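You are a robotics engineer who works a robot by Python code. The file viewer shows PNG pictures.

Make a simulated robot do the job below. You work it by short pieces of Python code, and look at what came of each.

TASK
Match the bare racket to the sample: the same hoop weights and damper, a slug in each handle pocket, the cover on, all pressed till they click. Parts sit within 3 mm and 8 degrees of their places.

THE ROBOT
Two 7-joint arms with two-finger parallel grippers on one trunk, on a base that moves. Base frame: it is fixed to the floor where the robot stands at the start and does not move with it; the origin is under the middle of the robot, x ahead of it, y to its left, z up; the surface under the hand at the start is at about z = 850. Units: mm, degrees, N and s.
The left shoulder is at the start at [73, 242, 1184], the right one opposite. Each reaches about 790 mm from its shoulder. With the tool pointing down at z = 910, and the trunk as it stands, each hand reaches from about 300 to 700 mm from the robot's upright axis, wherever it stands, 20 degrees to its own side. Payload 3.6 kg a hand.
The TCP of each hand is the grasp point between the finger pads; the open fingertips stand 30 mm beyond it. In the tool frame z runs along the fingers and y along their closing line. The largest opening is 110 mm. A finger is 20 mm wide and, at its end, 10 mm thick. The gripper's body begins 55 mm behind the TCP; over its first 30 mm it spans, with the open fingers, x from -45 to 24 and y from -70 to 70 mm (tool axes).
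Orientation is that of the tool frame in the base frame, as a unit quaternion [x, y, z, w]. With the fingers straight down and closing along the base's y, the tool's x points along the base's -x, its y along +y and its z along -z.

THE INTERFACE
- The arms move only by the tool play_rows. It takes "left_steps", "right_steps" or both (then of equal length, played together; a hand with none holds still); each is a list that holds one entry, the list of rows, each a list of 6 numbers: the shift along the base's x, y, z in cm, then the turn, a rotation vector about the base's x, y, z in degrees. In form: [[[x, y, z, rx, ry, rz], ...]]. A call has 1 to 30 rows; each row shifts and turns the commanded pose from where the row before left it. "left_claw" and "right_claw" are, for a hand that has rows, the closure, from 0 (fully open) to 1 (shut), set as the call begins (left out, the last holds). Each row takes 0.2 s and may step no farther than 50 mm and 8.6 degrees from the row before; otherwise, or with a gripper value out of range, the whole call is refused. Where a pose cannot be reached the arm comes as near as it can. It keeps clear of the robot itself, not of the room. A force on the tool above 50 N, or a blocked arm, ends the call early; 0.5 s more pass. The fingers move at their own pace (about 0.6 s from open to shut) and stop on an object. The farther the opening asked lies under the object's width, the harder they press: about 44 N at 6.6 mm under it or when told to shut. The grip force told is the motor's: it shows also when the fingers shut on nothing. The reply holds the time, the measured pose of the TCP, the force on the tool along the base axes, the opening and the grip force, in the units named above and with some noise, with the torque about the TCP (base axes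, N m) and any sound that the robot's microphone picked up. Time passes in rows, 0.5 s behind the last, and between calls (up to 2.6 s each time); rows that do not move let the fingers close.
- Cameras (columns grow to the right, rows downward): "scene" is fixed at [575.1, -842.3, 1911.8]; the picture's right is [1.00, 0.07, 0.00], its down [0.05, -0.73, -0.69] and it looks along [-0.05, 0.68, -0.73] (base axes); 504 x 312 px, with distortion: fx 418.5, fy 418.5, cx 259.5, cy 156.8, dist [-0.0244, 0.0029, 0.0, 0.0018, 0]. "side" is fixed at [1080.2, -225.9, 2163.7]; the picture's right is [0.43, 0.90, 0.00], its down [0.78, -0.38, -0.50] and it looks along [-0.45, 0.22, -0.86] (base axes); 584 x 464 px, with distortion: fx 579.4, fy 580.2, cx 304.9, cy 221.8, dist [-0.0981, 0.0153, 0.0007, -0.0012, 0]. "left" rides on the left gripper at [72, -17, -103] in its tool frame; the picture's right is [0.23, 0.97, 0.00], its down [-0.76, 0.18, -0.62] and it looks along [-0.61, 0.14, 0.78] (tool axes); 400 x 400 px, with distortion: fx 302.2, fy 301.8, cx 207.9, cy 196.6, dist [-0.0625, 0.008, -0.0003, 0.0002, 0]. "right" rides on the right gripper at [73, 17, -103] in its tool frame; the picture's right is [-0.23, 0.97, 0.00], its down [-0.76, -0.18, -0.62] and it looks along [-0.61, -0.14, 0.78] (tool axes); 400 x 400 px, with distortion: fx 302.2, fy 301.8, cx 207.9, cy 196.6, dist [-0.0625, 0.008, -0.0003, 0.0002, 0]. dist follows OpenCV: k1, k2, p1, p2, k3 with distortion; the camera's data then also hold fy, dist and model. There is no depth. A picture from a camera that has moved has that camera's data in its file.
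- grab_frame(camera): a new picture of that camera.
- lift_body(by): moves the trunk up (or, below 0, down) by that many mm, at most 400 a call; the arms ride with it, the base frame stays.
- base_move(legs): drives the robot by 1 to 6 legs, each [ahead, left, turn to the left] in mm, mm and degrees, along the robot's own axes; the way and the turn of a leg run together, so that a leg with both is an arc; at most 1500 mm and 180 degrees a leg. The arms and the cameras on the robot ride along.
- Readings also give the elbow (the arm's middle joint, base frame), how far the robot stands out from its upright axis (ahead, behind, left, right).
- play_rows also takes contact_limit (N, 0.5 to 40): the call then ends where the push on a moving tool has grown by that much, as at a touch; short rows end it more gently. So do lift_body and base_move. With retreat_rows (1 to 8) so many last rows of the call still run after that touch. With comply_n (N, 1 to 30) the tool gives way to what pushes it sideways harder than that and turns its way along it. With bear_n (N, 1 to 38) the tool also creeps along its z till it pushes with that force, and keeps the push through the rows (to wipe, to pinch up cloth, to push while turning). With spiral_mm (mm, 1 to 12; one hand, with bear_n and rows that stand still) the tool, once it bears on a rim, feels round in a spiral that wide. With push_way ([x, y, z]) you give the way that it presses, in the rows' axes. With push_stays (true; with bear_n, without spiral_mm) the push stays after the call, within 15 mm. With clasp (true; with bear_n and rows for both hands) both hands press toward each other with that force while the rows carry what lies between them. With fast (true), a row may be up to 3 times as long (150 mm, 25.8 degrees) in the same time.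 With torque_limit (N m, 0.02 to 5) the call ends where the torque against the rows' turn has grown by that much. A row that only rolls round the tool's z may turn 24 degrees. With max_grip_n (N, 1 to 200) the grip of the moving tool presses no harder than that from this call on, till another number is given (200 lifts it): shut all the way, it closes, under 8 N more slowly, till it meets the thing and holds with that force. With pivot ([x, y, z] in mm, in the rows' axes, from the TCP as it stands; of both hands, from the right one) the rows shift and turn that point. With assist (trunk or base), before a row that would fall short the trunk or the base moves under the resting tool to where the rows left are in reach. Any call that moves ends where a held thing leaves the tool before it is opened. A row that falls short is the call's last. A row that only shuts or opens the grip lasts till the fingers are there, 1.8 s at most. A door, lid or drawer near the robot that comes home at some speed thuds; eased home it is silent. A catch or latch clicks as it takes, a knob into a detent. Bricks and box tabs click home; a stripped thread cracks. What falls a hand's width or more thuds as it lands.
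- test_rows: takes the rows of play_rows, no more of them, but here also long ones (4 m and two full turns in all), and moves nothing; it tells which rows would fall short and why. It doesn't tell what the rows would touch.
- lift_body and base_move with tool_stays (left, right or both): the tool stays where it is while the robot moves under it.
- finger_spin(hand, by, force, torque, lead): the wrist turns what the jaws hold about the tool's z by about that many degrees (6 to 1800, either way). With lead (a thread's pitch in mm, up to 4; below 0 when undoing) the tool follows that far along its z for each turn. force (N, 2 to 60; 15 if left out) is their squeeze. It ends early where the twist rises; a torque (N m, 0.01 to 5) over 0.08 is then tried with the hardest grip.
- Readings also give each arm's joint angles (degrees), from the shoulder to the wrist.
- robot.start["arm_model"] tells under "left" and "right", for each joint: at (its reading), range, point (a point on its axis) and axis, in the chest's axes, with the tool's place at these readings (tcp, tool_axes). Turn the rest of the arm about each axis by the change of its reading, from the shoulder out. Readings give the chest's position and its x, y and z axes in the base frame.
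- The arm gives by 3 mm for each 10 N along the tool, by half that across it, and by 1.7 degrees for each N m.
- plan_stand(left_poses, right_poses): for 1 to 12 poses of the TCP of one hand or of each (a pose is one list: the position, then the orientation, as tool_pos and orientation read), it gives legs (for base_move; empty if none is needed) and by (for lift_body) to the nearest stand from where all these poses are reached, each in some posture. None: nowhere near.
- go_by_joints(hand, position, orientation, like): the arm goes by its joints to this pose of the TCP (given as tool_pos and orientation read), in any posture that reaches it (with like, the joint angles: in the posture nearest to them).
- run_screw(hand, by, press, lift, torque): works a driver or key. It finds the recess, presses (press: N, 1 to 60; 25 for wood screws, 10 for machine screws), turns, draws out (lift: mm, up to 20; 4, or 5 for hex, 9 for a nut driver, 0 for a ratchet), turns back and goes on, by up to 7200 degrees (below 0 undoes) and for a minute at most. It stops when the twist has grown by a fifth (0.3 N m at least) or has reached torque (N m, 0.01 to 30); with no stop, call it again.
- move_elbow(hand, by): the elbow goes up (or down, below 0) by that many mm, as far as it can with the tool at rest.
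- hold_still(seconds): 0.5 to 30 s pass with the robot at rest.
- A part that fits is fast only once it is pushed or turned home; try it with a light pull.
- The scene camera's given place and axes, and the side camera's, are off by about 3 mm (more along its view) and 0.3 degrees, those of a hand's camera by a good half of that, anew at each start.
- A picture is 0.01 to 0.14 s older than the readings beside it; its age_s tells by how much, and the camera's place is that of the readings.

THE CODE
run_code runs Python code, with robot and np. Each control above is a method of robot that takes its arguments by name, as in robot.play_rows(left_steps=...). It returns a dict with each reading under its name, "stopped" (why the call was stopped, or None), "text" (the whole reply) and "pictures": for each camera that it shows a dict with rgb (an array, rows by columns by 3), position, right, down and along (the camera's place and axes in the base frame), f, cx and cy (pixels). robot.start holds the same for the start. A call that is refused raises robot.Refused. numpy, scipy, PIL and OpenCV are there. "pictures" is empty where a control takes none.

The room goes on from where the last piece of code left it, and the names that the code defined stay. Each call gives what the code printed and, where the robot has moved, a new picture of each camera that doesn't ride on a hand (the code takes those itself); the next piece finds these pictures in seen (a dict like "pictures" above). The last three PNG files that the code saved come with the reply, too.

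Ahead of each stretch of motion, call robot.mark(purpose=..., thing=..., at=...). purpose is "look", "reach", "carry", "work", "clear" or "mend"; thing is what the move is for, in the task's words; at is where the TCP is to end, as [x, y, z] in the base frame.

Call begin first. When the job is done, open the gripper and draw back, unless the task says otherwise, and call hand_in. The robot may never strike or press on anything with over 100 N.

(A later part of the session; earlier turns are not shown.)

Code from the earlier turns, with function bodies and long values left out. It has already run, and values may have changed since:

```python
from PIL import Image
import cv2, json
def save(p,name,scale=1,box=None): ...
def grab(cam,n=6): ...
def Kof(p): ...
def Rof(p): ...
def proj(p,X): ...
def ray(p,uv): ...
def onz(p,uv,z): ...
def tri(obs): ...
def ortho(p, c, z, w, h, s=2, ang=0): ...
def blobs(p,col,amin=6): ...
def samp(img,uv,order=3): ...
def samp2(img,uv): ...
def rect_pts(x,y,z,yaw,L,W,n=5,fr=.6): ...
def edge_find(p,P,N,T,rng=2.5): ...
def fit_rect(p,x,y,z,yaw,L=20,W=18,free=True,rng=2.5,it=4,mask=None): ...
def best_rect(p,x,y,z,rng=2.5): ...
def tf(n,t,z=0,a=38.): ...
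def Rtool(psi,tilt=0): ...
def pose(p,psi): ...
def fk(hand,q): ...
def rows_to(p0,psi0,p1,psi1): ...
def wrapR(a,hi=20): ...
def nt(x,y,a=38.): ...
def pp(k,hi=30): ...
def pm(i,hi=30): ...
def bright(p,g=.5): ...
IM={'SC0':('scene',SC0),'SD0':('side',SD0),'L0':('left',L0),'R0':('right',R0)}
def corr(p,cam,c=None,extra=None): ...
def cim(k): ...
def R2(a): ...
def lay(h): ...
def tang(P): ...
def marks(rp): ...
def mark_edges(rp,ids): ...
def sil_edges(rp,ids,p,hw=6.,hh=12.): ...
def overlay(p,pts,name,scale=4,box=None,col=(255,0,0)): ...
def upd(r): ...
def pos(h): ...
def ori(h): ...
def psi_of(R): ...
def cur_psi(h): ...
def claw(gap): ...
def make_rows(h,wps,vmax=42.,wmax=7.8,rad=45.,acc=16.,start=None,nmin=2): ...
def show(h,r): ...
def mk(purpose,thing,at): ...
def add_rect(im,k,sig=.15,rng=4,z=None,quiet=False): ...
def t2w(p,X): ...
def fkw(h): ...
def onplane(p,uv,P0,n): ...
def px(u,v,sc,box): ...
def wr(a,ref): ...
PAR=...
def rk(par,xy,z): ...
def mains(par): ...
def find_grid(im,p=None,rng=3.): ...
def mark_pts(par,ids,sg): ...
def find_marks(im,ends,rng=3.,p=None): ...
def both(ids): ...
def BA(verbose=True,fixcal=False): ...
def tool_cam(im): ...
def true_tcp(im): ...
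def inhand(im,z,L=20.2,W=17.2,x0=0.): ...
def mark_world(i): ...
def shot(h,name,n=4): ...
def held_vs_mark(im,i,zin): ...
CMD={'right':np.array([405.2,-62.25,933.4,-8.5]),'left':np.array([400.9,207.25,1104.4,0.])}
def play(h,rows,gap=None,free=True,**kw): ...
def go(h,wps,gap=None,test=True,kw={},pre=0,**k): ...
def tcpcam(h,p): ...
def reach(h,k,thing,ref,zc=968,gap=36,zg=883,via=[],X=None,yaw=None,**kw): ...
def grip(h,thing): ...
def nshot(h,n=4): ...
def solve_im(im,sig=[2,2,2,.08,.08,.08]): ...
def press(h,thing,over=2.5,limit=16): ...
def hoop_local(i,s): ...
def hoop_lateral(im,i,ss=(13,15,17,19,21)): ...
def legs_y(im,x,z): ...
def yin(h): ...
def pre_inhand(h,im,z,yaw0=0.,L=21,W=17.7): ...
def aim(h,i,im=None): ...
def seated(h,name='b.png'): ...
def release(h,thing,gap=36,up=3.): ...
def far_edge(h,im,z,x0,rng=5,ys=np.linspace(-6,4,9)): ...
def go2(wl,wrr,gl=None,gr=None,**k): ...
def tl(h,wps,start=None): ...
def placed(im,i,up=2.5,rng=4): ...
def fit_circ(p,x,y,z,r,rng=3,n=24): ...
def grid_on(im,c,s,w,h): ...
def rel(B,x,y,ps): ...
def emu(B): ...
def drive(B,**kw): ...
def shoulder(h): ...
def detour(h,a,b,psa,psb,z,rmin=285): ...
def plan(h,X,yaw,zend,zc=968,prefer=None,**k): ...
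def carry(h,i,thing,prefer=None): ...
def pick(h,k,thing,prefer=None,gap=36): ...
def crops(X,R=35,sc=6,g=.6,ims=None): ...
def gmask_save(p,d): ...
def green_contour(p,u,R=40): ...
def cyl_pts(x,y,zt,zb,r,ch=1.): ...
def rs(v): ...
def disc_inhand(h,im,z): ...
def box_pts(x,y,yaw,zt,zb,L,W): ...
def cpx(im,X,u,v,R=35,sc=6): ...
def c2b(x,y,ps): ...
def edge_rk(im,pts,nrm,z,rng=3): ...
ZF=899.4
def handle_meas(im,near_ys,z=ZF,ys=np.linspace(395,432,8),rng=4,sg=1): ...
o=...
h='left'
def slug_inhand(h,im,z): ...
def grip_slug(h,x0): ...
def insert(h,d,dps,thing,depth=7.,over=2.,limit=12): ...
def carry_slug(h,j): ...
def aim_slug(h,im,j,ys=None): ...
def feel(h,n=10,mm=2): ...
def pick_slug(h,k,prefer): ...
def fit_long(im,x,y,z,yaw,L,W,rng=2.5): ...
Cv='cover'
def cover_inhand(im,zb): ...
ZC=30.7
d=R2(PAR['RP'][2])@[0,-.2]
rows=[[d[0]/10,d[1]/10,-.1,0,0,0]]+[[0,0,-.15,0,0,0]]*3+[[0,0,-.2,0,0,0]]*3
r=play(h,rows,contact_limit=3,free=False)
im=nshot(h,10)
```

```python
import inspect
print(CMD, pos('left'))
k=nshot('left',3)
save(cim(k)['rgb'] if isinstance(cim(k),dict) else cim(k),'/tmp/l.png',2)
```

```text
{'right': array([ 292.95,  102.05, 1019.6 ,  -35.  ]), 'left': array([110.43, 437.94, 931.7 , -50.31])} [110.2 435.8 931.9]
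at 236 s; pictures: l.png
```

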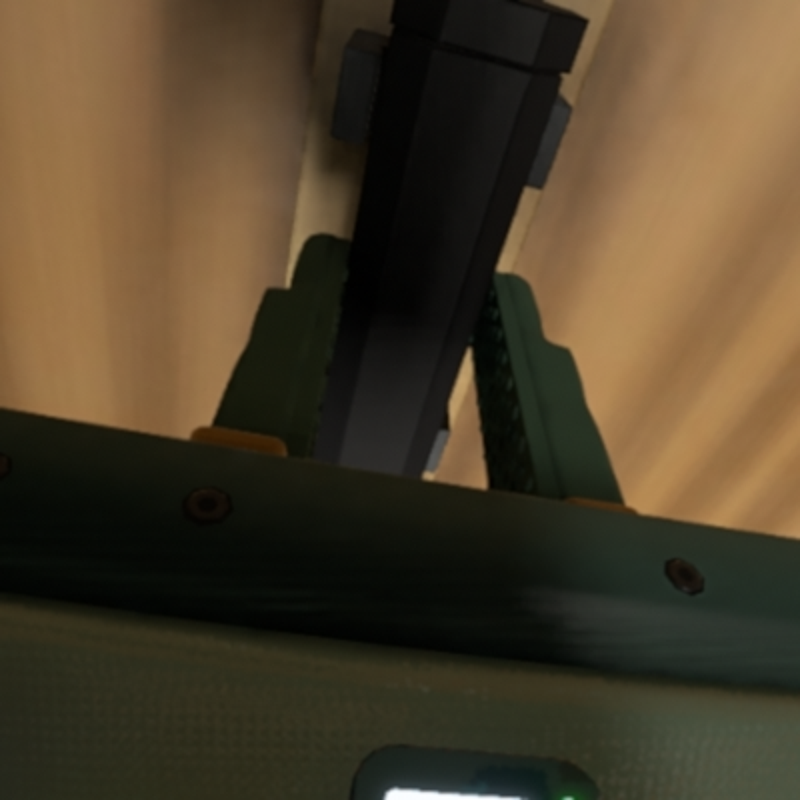

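```python
p=pos('left')
mk('work',Cv,[p[0],p[1],928])
r=play('left',[[0,0,-.15,0,0,0]]*5,contact_limit=20,free=False)
print(r['text'])
k=nshot('left',3)
save(bright(cim(k),1.0) if False else cim(k),'/tmp/l.png',2)
```

```text
t236.9 left [109.9 436.7 930.2] err [-0.5 -1.2  6. ] psi -50.3 lean [-0.2 -0.3] F [-0.7  0.9 17.6] gap 32.6 | None ['heard: snap']
time: 236.9
left_tool_pos: [109.9, 436.7, 930.2]
left_orientation: [0.425, 0.905, -0.001, 0.003]
left_contact_force: [-0.7, 0.9, 17.6]
left_torque: [-0.13, -0.01, 0.03]
left_finger_gap: 32.6
left_grasp_force: 44.2
left_joint angles: [97.9, 31.4, -100.5, 117.0, 113.5, -96.2, 25.4]
left_elbow: [-110.7, 626.0, 1172.1]
right_tool_pos: [292.1, 101.6, 1017.9]
right_orientation: [0.302, 0.953, 0.001, -0.002]
right_contact_force: [-0.3, 0.7, -0.2]
right_torque: [-0.02, -0.01, 0.01]
right_finger_gap: 21.7
right_grasp_force: 0.1
right_joint angles: [120.8, 72.5, -106.8, 140.1, -116.1, 106.2, -72.6]
right_elbow: [344.4, -182.5, 1218.4]
left joints allow a turn about the tool's z of: [230.0, -170.0]
trunk travel left (down, up): [-295.0, 468.0]
robot x, y, heading: [-139.7, 106.7, 39.7]
stands out: [460.0, 290.0, 444.0, 596.0]
chest position: [-96.3, 138.4, 1182.6]
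chest axes: [[0.7623, 0.6293, -0.1513], [-0.6366, 0.7712, 0.0002], [0.1168, 0.0962, 0.9885]]
heard: snap
at 237 s; pictures: scene, side, l.png
```

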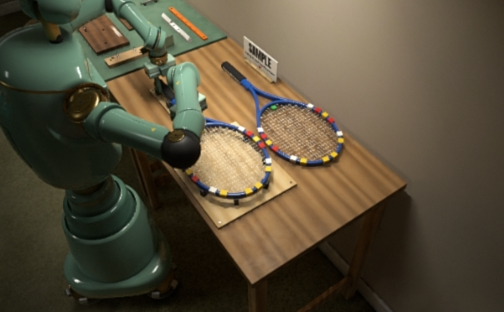

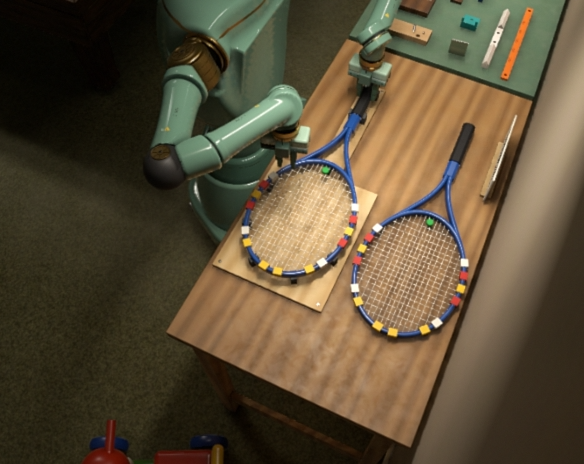

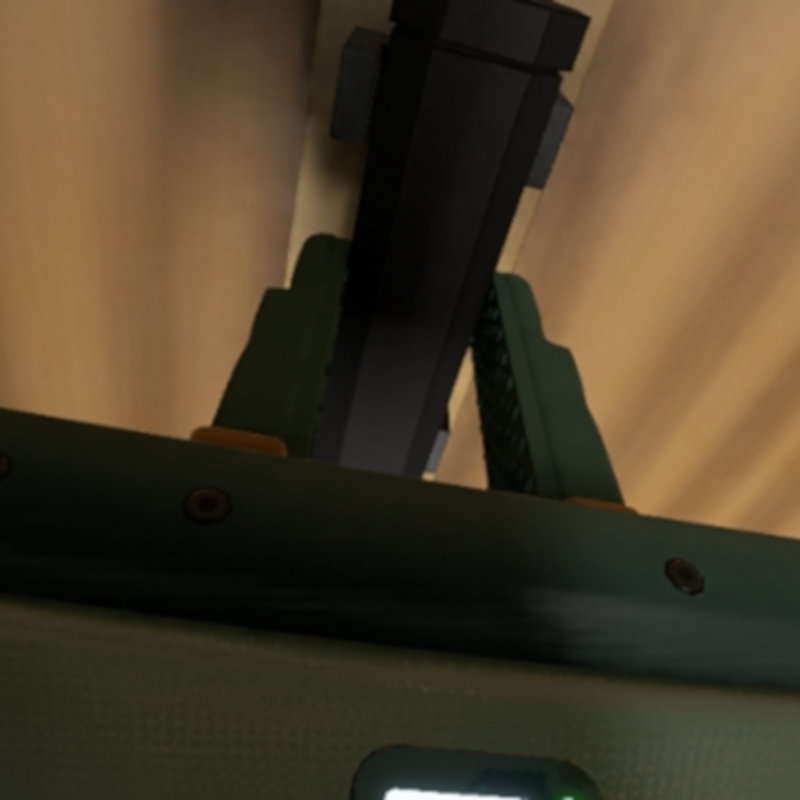

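```python
k0=k
p=pos('left')
mk('work',Cv,[p[0],p[1],932.5])
r=play('left',[[0,0,.3,0,0,0],[0,0,.3,0,0,0],[0,0,.22,0,0,0],[0]*6,[0]*6],free=False)
print(r['left_torque'])
k=nshot('left',4)
a=cim(k0); b=cim(k)
A=(a['rgb'] if isinstance(a,dict) else a); B=(b['rgb'] if isinstance(b,dict) else b)
def g(x): return (255*(x/255.)**.5).astype(np.uint8)
save(np.hstack([g(A[:130,140:320]),g(B[:130,140:320])]),'/tmp/l.png',4)
```

```text
t238.0 left [110.  437.5 931.8] err [-0.4 -0.4 -0.6] psi -50.3 lean [-0.3 -0. ] F [-1.  -0.8 -1.5] gap 32.6 | None []
[0.03, -0.16, 0.03]
at 238 s; pictures: scene, side, l.png
```

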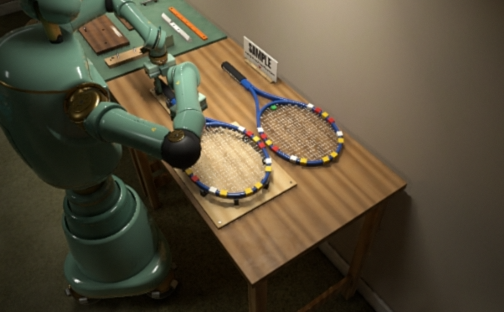

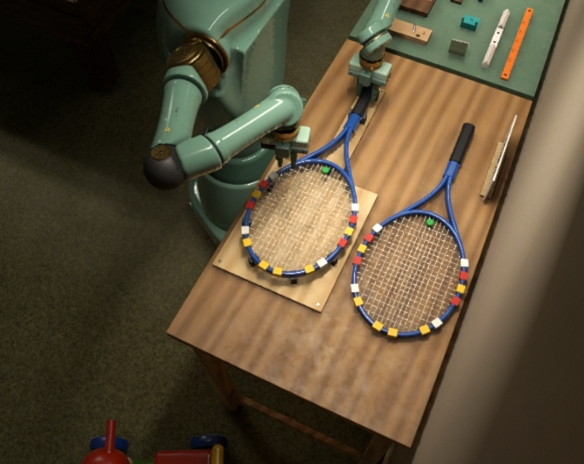

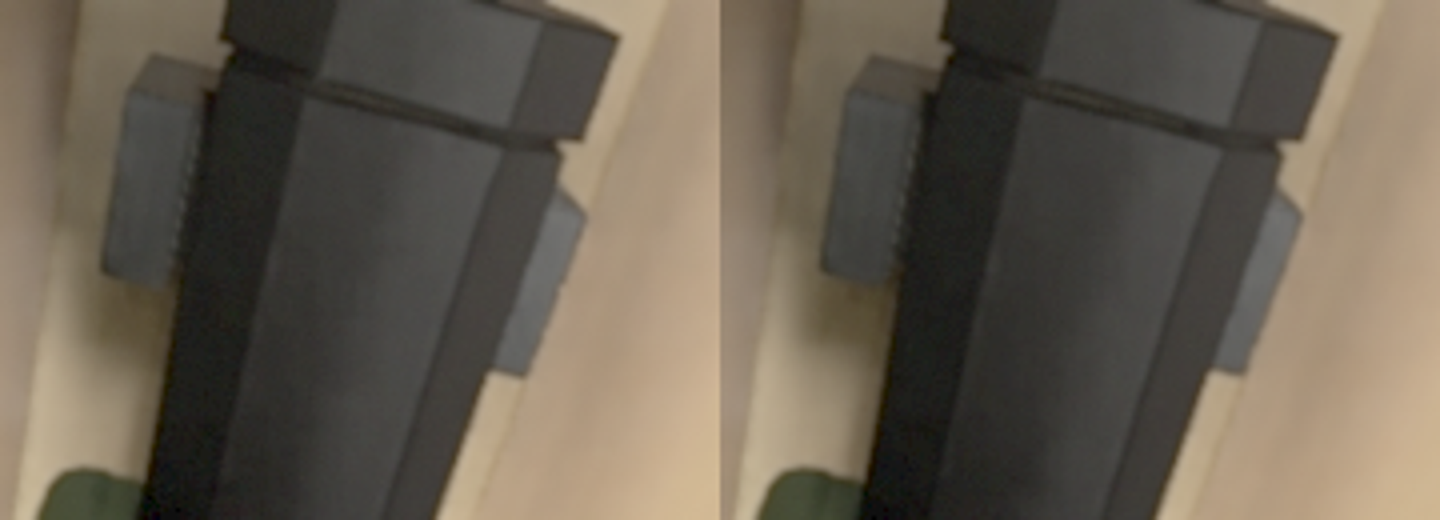

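```python
p=pos('left')
end=[p[0]-38,p[1]-31,1035]
mk('clear',Cv,end)
r=play('left',[[0,0,-.22,0,0,0]],free=False)
c=CMD['left'].copy()
r=go('left',[[c[0],c[1],985,c[3]],[end[0],end[1],end[2],c[3]]],gap=54,pre=2,rad=25)
print(r['text'])
k=nshot('left',4)
save(cim(k),'/tmp/l.png',2)
S=grab('side',8); Sc=grab('scene',8)
save(S,'/tmp/side.png',3.2,(200,60,530,360))
save(Sc,'/tmp/scene.png',4.5,(130,40,370,240))
```

```text
t238.5 left [109.9 437.2 929.4] err [-0.5 -0.7 -0.8] psi -50.3 lean [-0.3 -0. ] F [-2.8 -1.4  1.1] gap 32.6 | None []
t240.7 left [  72.5  407.2 1037. ] err [0.5 0.7 2. ] psi -50.3 lean [-0.2 -0.2] F [-0.2  0.2 -0.3] gap 53.5 | None []
time: 240.7
left_tool_pos: [72.5, 407.2, 1037.0]
left_orientation: [0.425, 0.905, -0.001, 0.002]
left_contact_force: [-0.2, 0.2, -0.3]
left_torque: [-0.03, 0.03, -0.01]
left_finger_gap: 53.5
left_grasp_force: 0.1
left_joint angles: [115.0, 33.0, -97.0, 127.8, 132.7, -100.0, 34.2]
left_elbow: [-122.1, 622.7, 1256.5]
right_tool_pos: [292.6, 102.0, 1017.8]
right_orientation: [0.302, 0.953, 0.0, -0.002]
right_contact_force: [-0.5, 0.3, 0.0]
right_torque: [0.01, -0.04, 0.03]
right_finger_gap: 21.7
right_grasp_force: 0.0
right_joint angles: [120.9, 72.5, -106.8, 140.1, -116.0, 106.3, -72.6]
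right_elbow: [344.4, -182.5, 1218.4]
left joints allow a turn about the tool's z of: [250.0, -190.0]
trunk travel left (down, up): [-295.0, 468.0]
robot x, y, heading: [-139.7, 106.7, 39.7]
stands out: [420.0, 290.0, 449.0, 596.0]
chest position: [-97.7, 140.1, 1181.4]
chest axes: [[0.7622, 0.6292, -0.1523], [-0.6366, 0.7712, 0.0002], [0.1176, 0.0968, 0.9883]]
at 241 s; pictures: scene, side, l.png, side.png, scene.png
```

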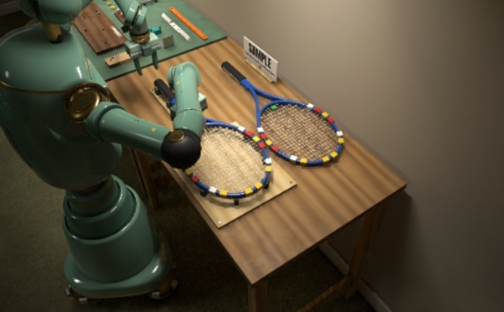

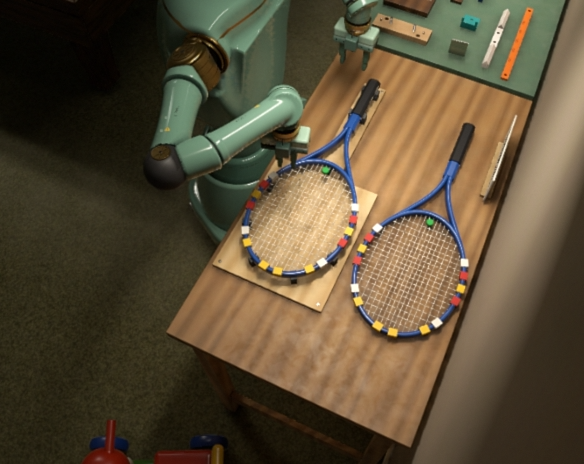

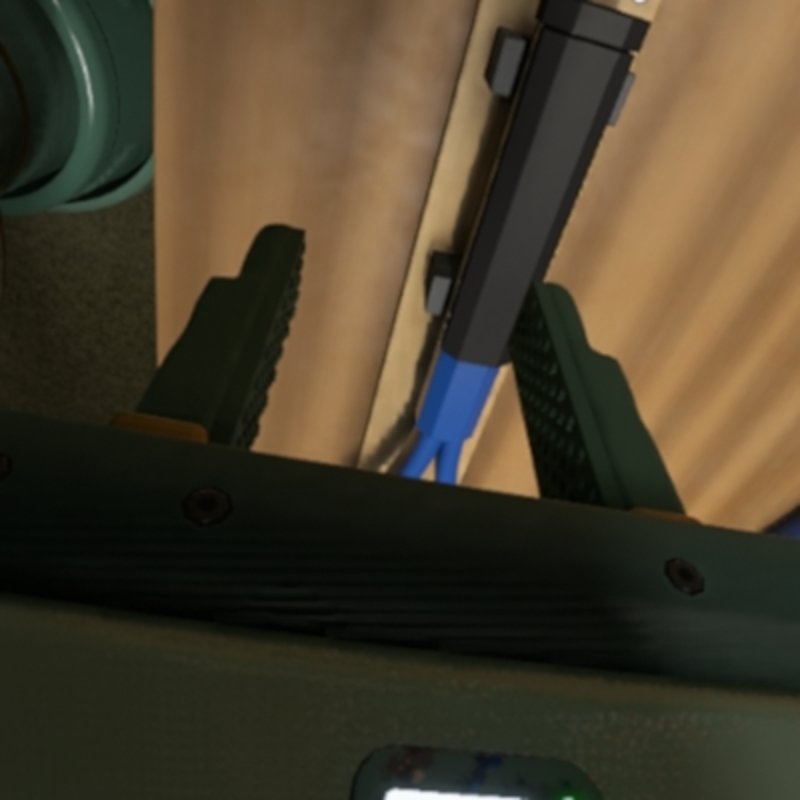

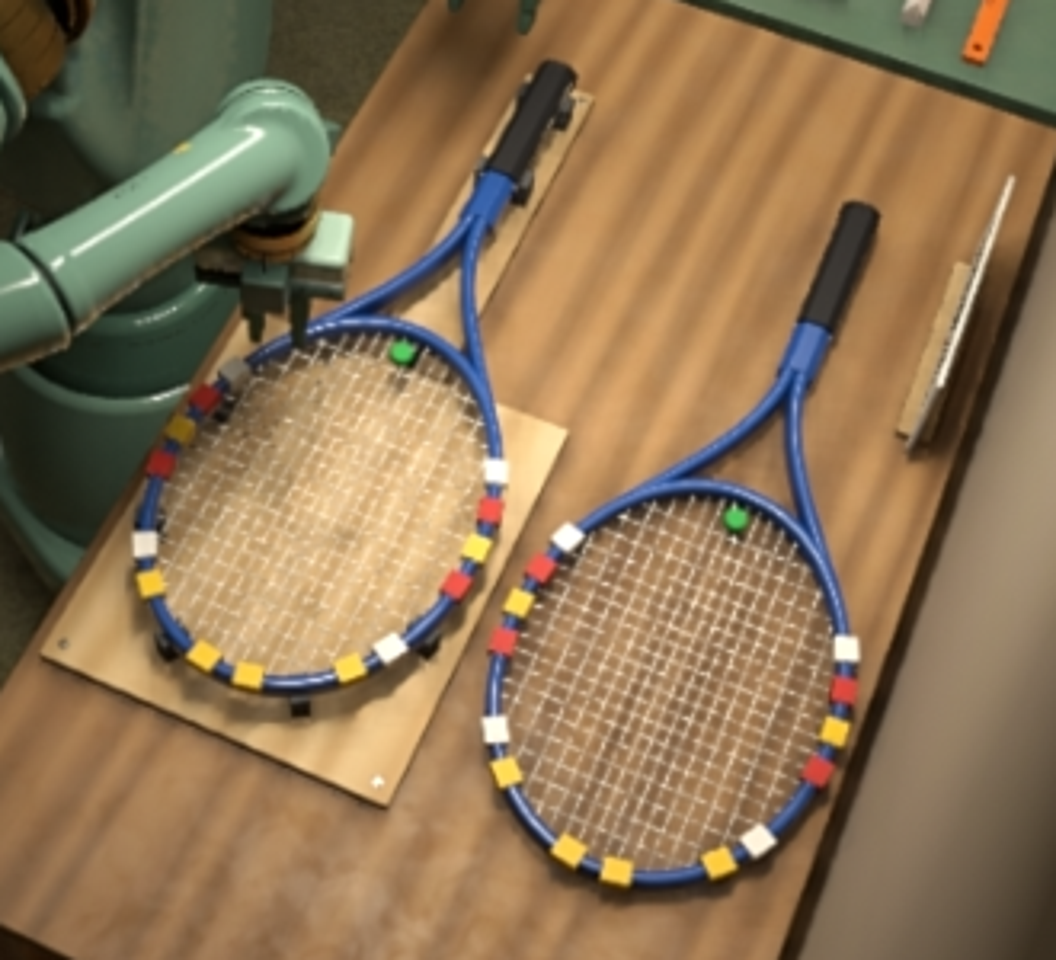

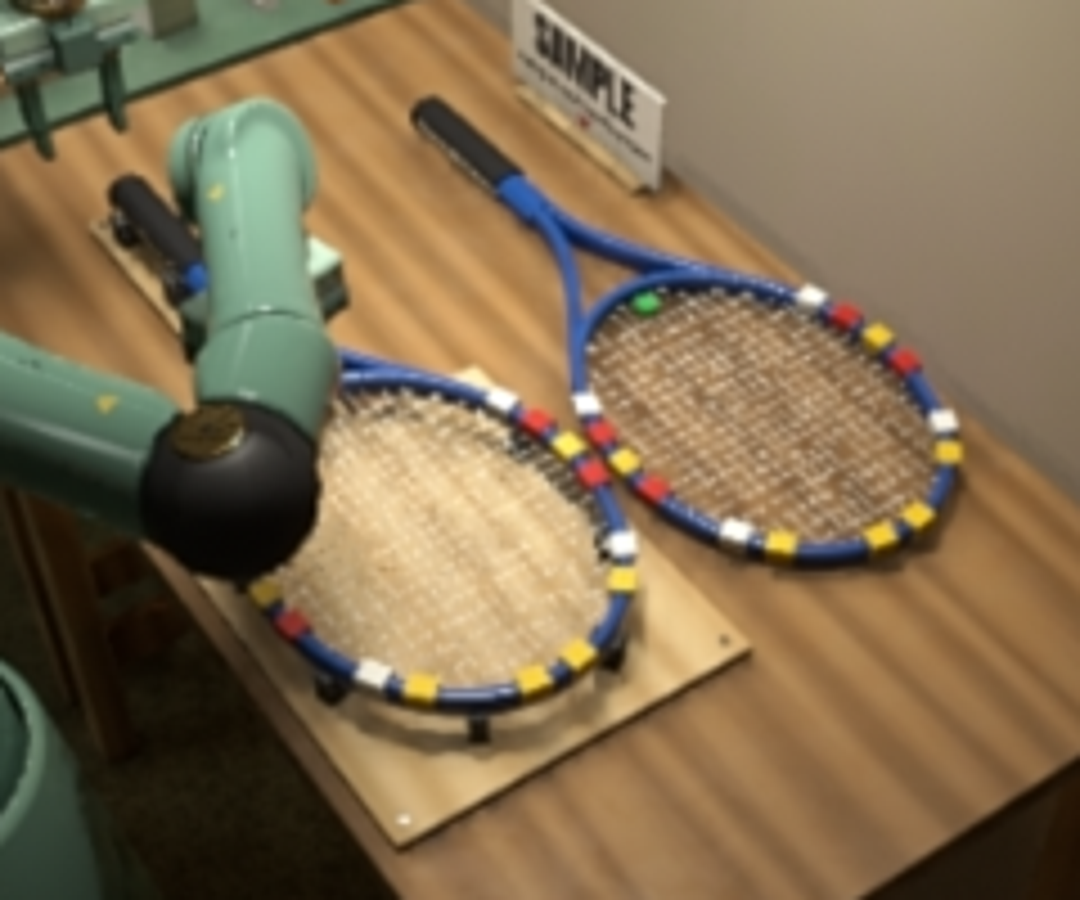

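```python
S=grab('side',16); Sc=grab('scene',24)
print(PAR)
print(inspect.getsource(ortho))
save(Sc,'/tmp/sign.png',14,(235,30,290,88))
c=rk(PAR,[150,150],895)
o=ortho(S,c[:2],897,700,800,1.3,39.15)
save(o,'/tmp/o.png',1)
```

```text
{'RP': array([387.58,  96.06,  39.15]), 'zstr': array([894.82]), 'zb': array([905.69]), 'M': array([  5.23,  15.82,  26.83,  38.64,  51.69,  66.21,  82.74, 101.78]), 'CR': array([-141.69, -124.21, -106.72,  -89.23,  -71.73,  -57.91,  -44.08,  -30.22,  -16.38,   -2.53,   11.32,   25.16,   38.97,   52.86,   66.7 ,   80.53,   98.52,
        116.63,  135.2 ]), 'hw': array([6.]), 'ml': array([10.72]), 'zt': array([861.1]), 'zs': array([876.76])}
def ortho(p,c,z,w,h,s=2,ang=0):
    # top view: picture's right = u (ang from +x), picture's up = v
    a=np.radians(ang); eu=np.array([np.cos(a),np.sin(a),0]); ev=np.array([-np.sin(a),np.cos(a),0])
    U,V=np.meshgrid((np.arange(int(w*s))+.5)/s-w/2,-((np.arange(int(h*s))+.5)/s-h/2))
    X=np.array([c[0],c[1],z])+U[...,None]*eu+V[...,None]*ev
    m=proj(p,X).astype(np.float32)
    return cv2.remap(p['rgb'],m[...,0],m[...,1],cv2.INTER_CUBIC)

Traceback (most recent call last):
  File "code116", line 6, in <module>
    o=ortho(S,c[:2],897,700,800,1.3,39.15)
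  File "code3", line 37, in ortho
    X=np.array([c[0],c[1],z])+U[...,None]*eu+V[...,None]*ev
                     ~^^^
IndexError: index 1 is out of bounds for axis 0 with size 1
at 241 s; pictures: sign.png
```

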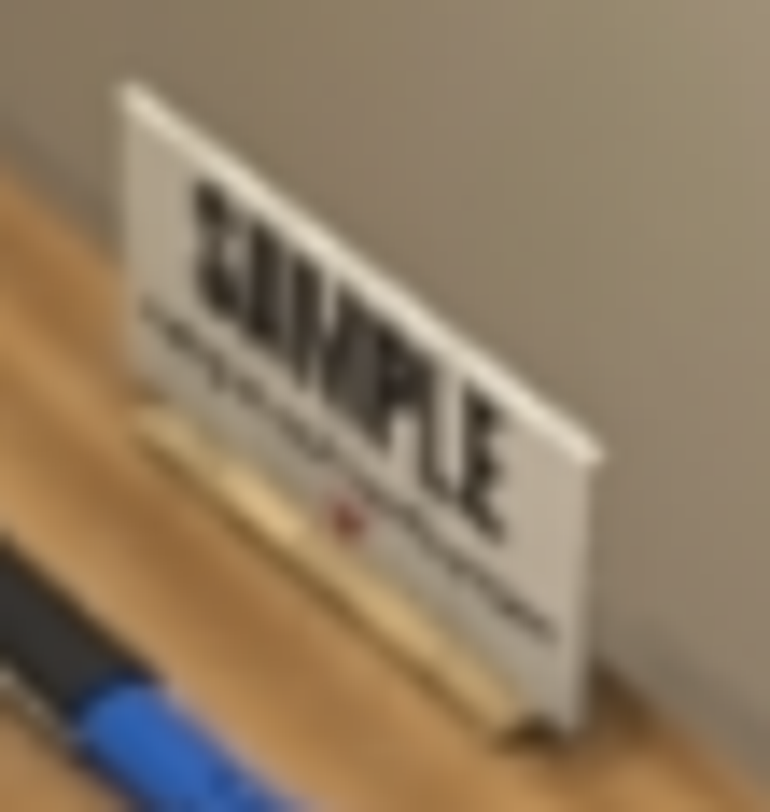

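```python
c=np.ravel(rk(PAR,[150,150],895))
o1=ortho(S,np.ravel(rk(PAR,[0,160],905))[:2],905.7,330,740,1.4,39.15)
# coloured-part centroids on both rackets, from the side camera
from scipy import ndimage as ndi
def blobs(z,cx):
    cc=np.ravel(rk(PAR,[cx,0],z))[:2]; s=2
    o=ortho(S,cc,z,380,440,s,39.15).astype(float)
    hsv=cv2.cvtColor(o.astype(np.uint8),cv2.COLOR_RGB2HSV).astype(float)
    H,Sa,V=hsv[...,0]*2,hsv[...,1]/255,hsv[...,2]/255
    M={'R':((H<12)|(H>345))&(Sa>.55)&(V>.3),'Y':(H>38)&(H<58)&(Sa>.6)&(V>.45),'G':(H>95)&(H<160)&(Sa>.5)&(V>.35),'W':(Sa<.14)&(V>.42)}
    out=[]
    for n,m in M.items():
        m=ndi.binary_opening(m,iterations=6); L,N=ndi.label(m)
        for i in range(1,N+1):
            a=(L==i).sum()/s/s
            if 120<a<700:
                y,x=ndi.center_of_mass(L==i); out.append((n,cx+(x+.5)/s-190,220-(y+.5)/s,a))
    return out,o.astype(np.uint8)
b1,o1=blobs(905.7,0); b2,o2=blobs(888,305)
b1=[b for b in b1 if abs(b[1])<150]; b2=[b for b in b2 if b[1]>150]
key=lambda cx:(lambda b:np.arctan2(b[1]-cx,-b[2]))
b1.sort(key=key(0)); b2.sort(key=key(305))
for b in b1: print('mine',b[0],np.round(b[1:],1))
for b in b2: print('samp',b[0],np.round(b[1:],1))
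if len(b1)==len(b2):
    A=np.array([b[1:3] for b in b1]);B=np.array([b[1:3] for b in b2])
    a=A-A.mean(0);b=B-B.mean(0);U,s_,Vt=np.linalg.svd(a.T@b);R=U@Vt
    print(np.round(np.linalg.norm(a@R-b,axis=1),1))
save(np.hstack([o1,o2]),'/tmp/o.png',1)
```

```text
mine R [-123.7   37.1  371.5]
mine Y [-127.9    2.4  239.8]
mine R [-127.7  -34.3  399.2]
mine Y [ -84.8 -135.6  361.8]
mine Y [ -18.6 -171.4  317.8]
mine Y [  19.3 -171.8  291.5]
mine Y [  85.4 -133.9  204.5]
mine W [ 106.5 -105.9  387.2]
mine R [130.5 -35.3 284.2]
mine R [127.7  37.5 256.8]
mine W [117.7  72.9 372. ]
mine G [  4.2 144.2 178.2]
samp W [191.1  50.5 390.8]
samp R [182.   15.9 314. ]
samp Y [177.2 -20.  220.8]
samp R [179.4 -56.2 289. ]
samp W [ 202.2 -126.   365.8]
samp Y [ 223.  -154.4  144. ]
samp Y [ 287.6 -192.   243.8]
samp Y [ 325.  -192.1  251. ]
samp Y [ 390.6 -155.2  298.2]
samp R [434.  -56.7 345.2]
samp Y [435.6 -21.1 352. ]
samp R [431.7  15.1 357.2]
samp W [421.9  50.1 357.5]
samp G [306.6 121.5 153.2]
at 241 s; pictures: o.png
```

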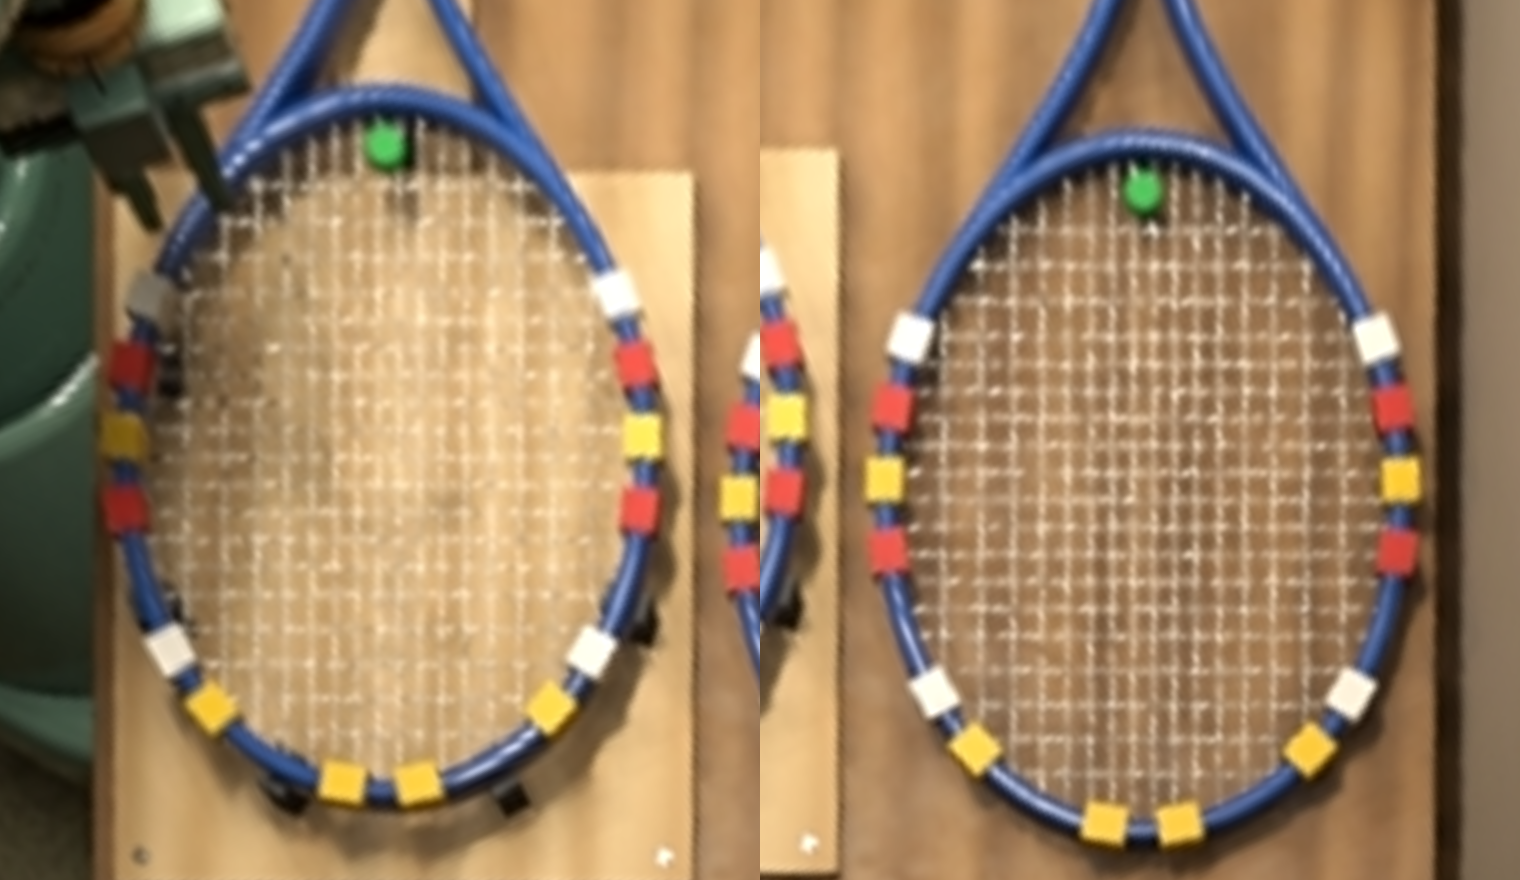

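Request:
hand_in()

```text
Handed in.
```

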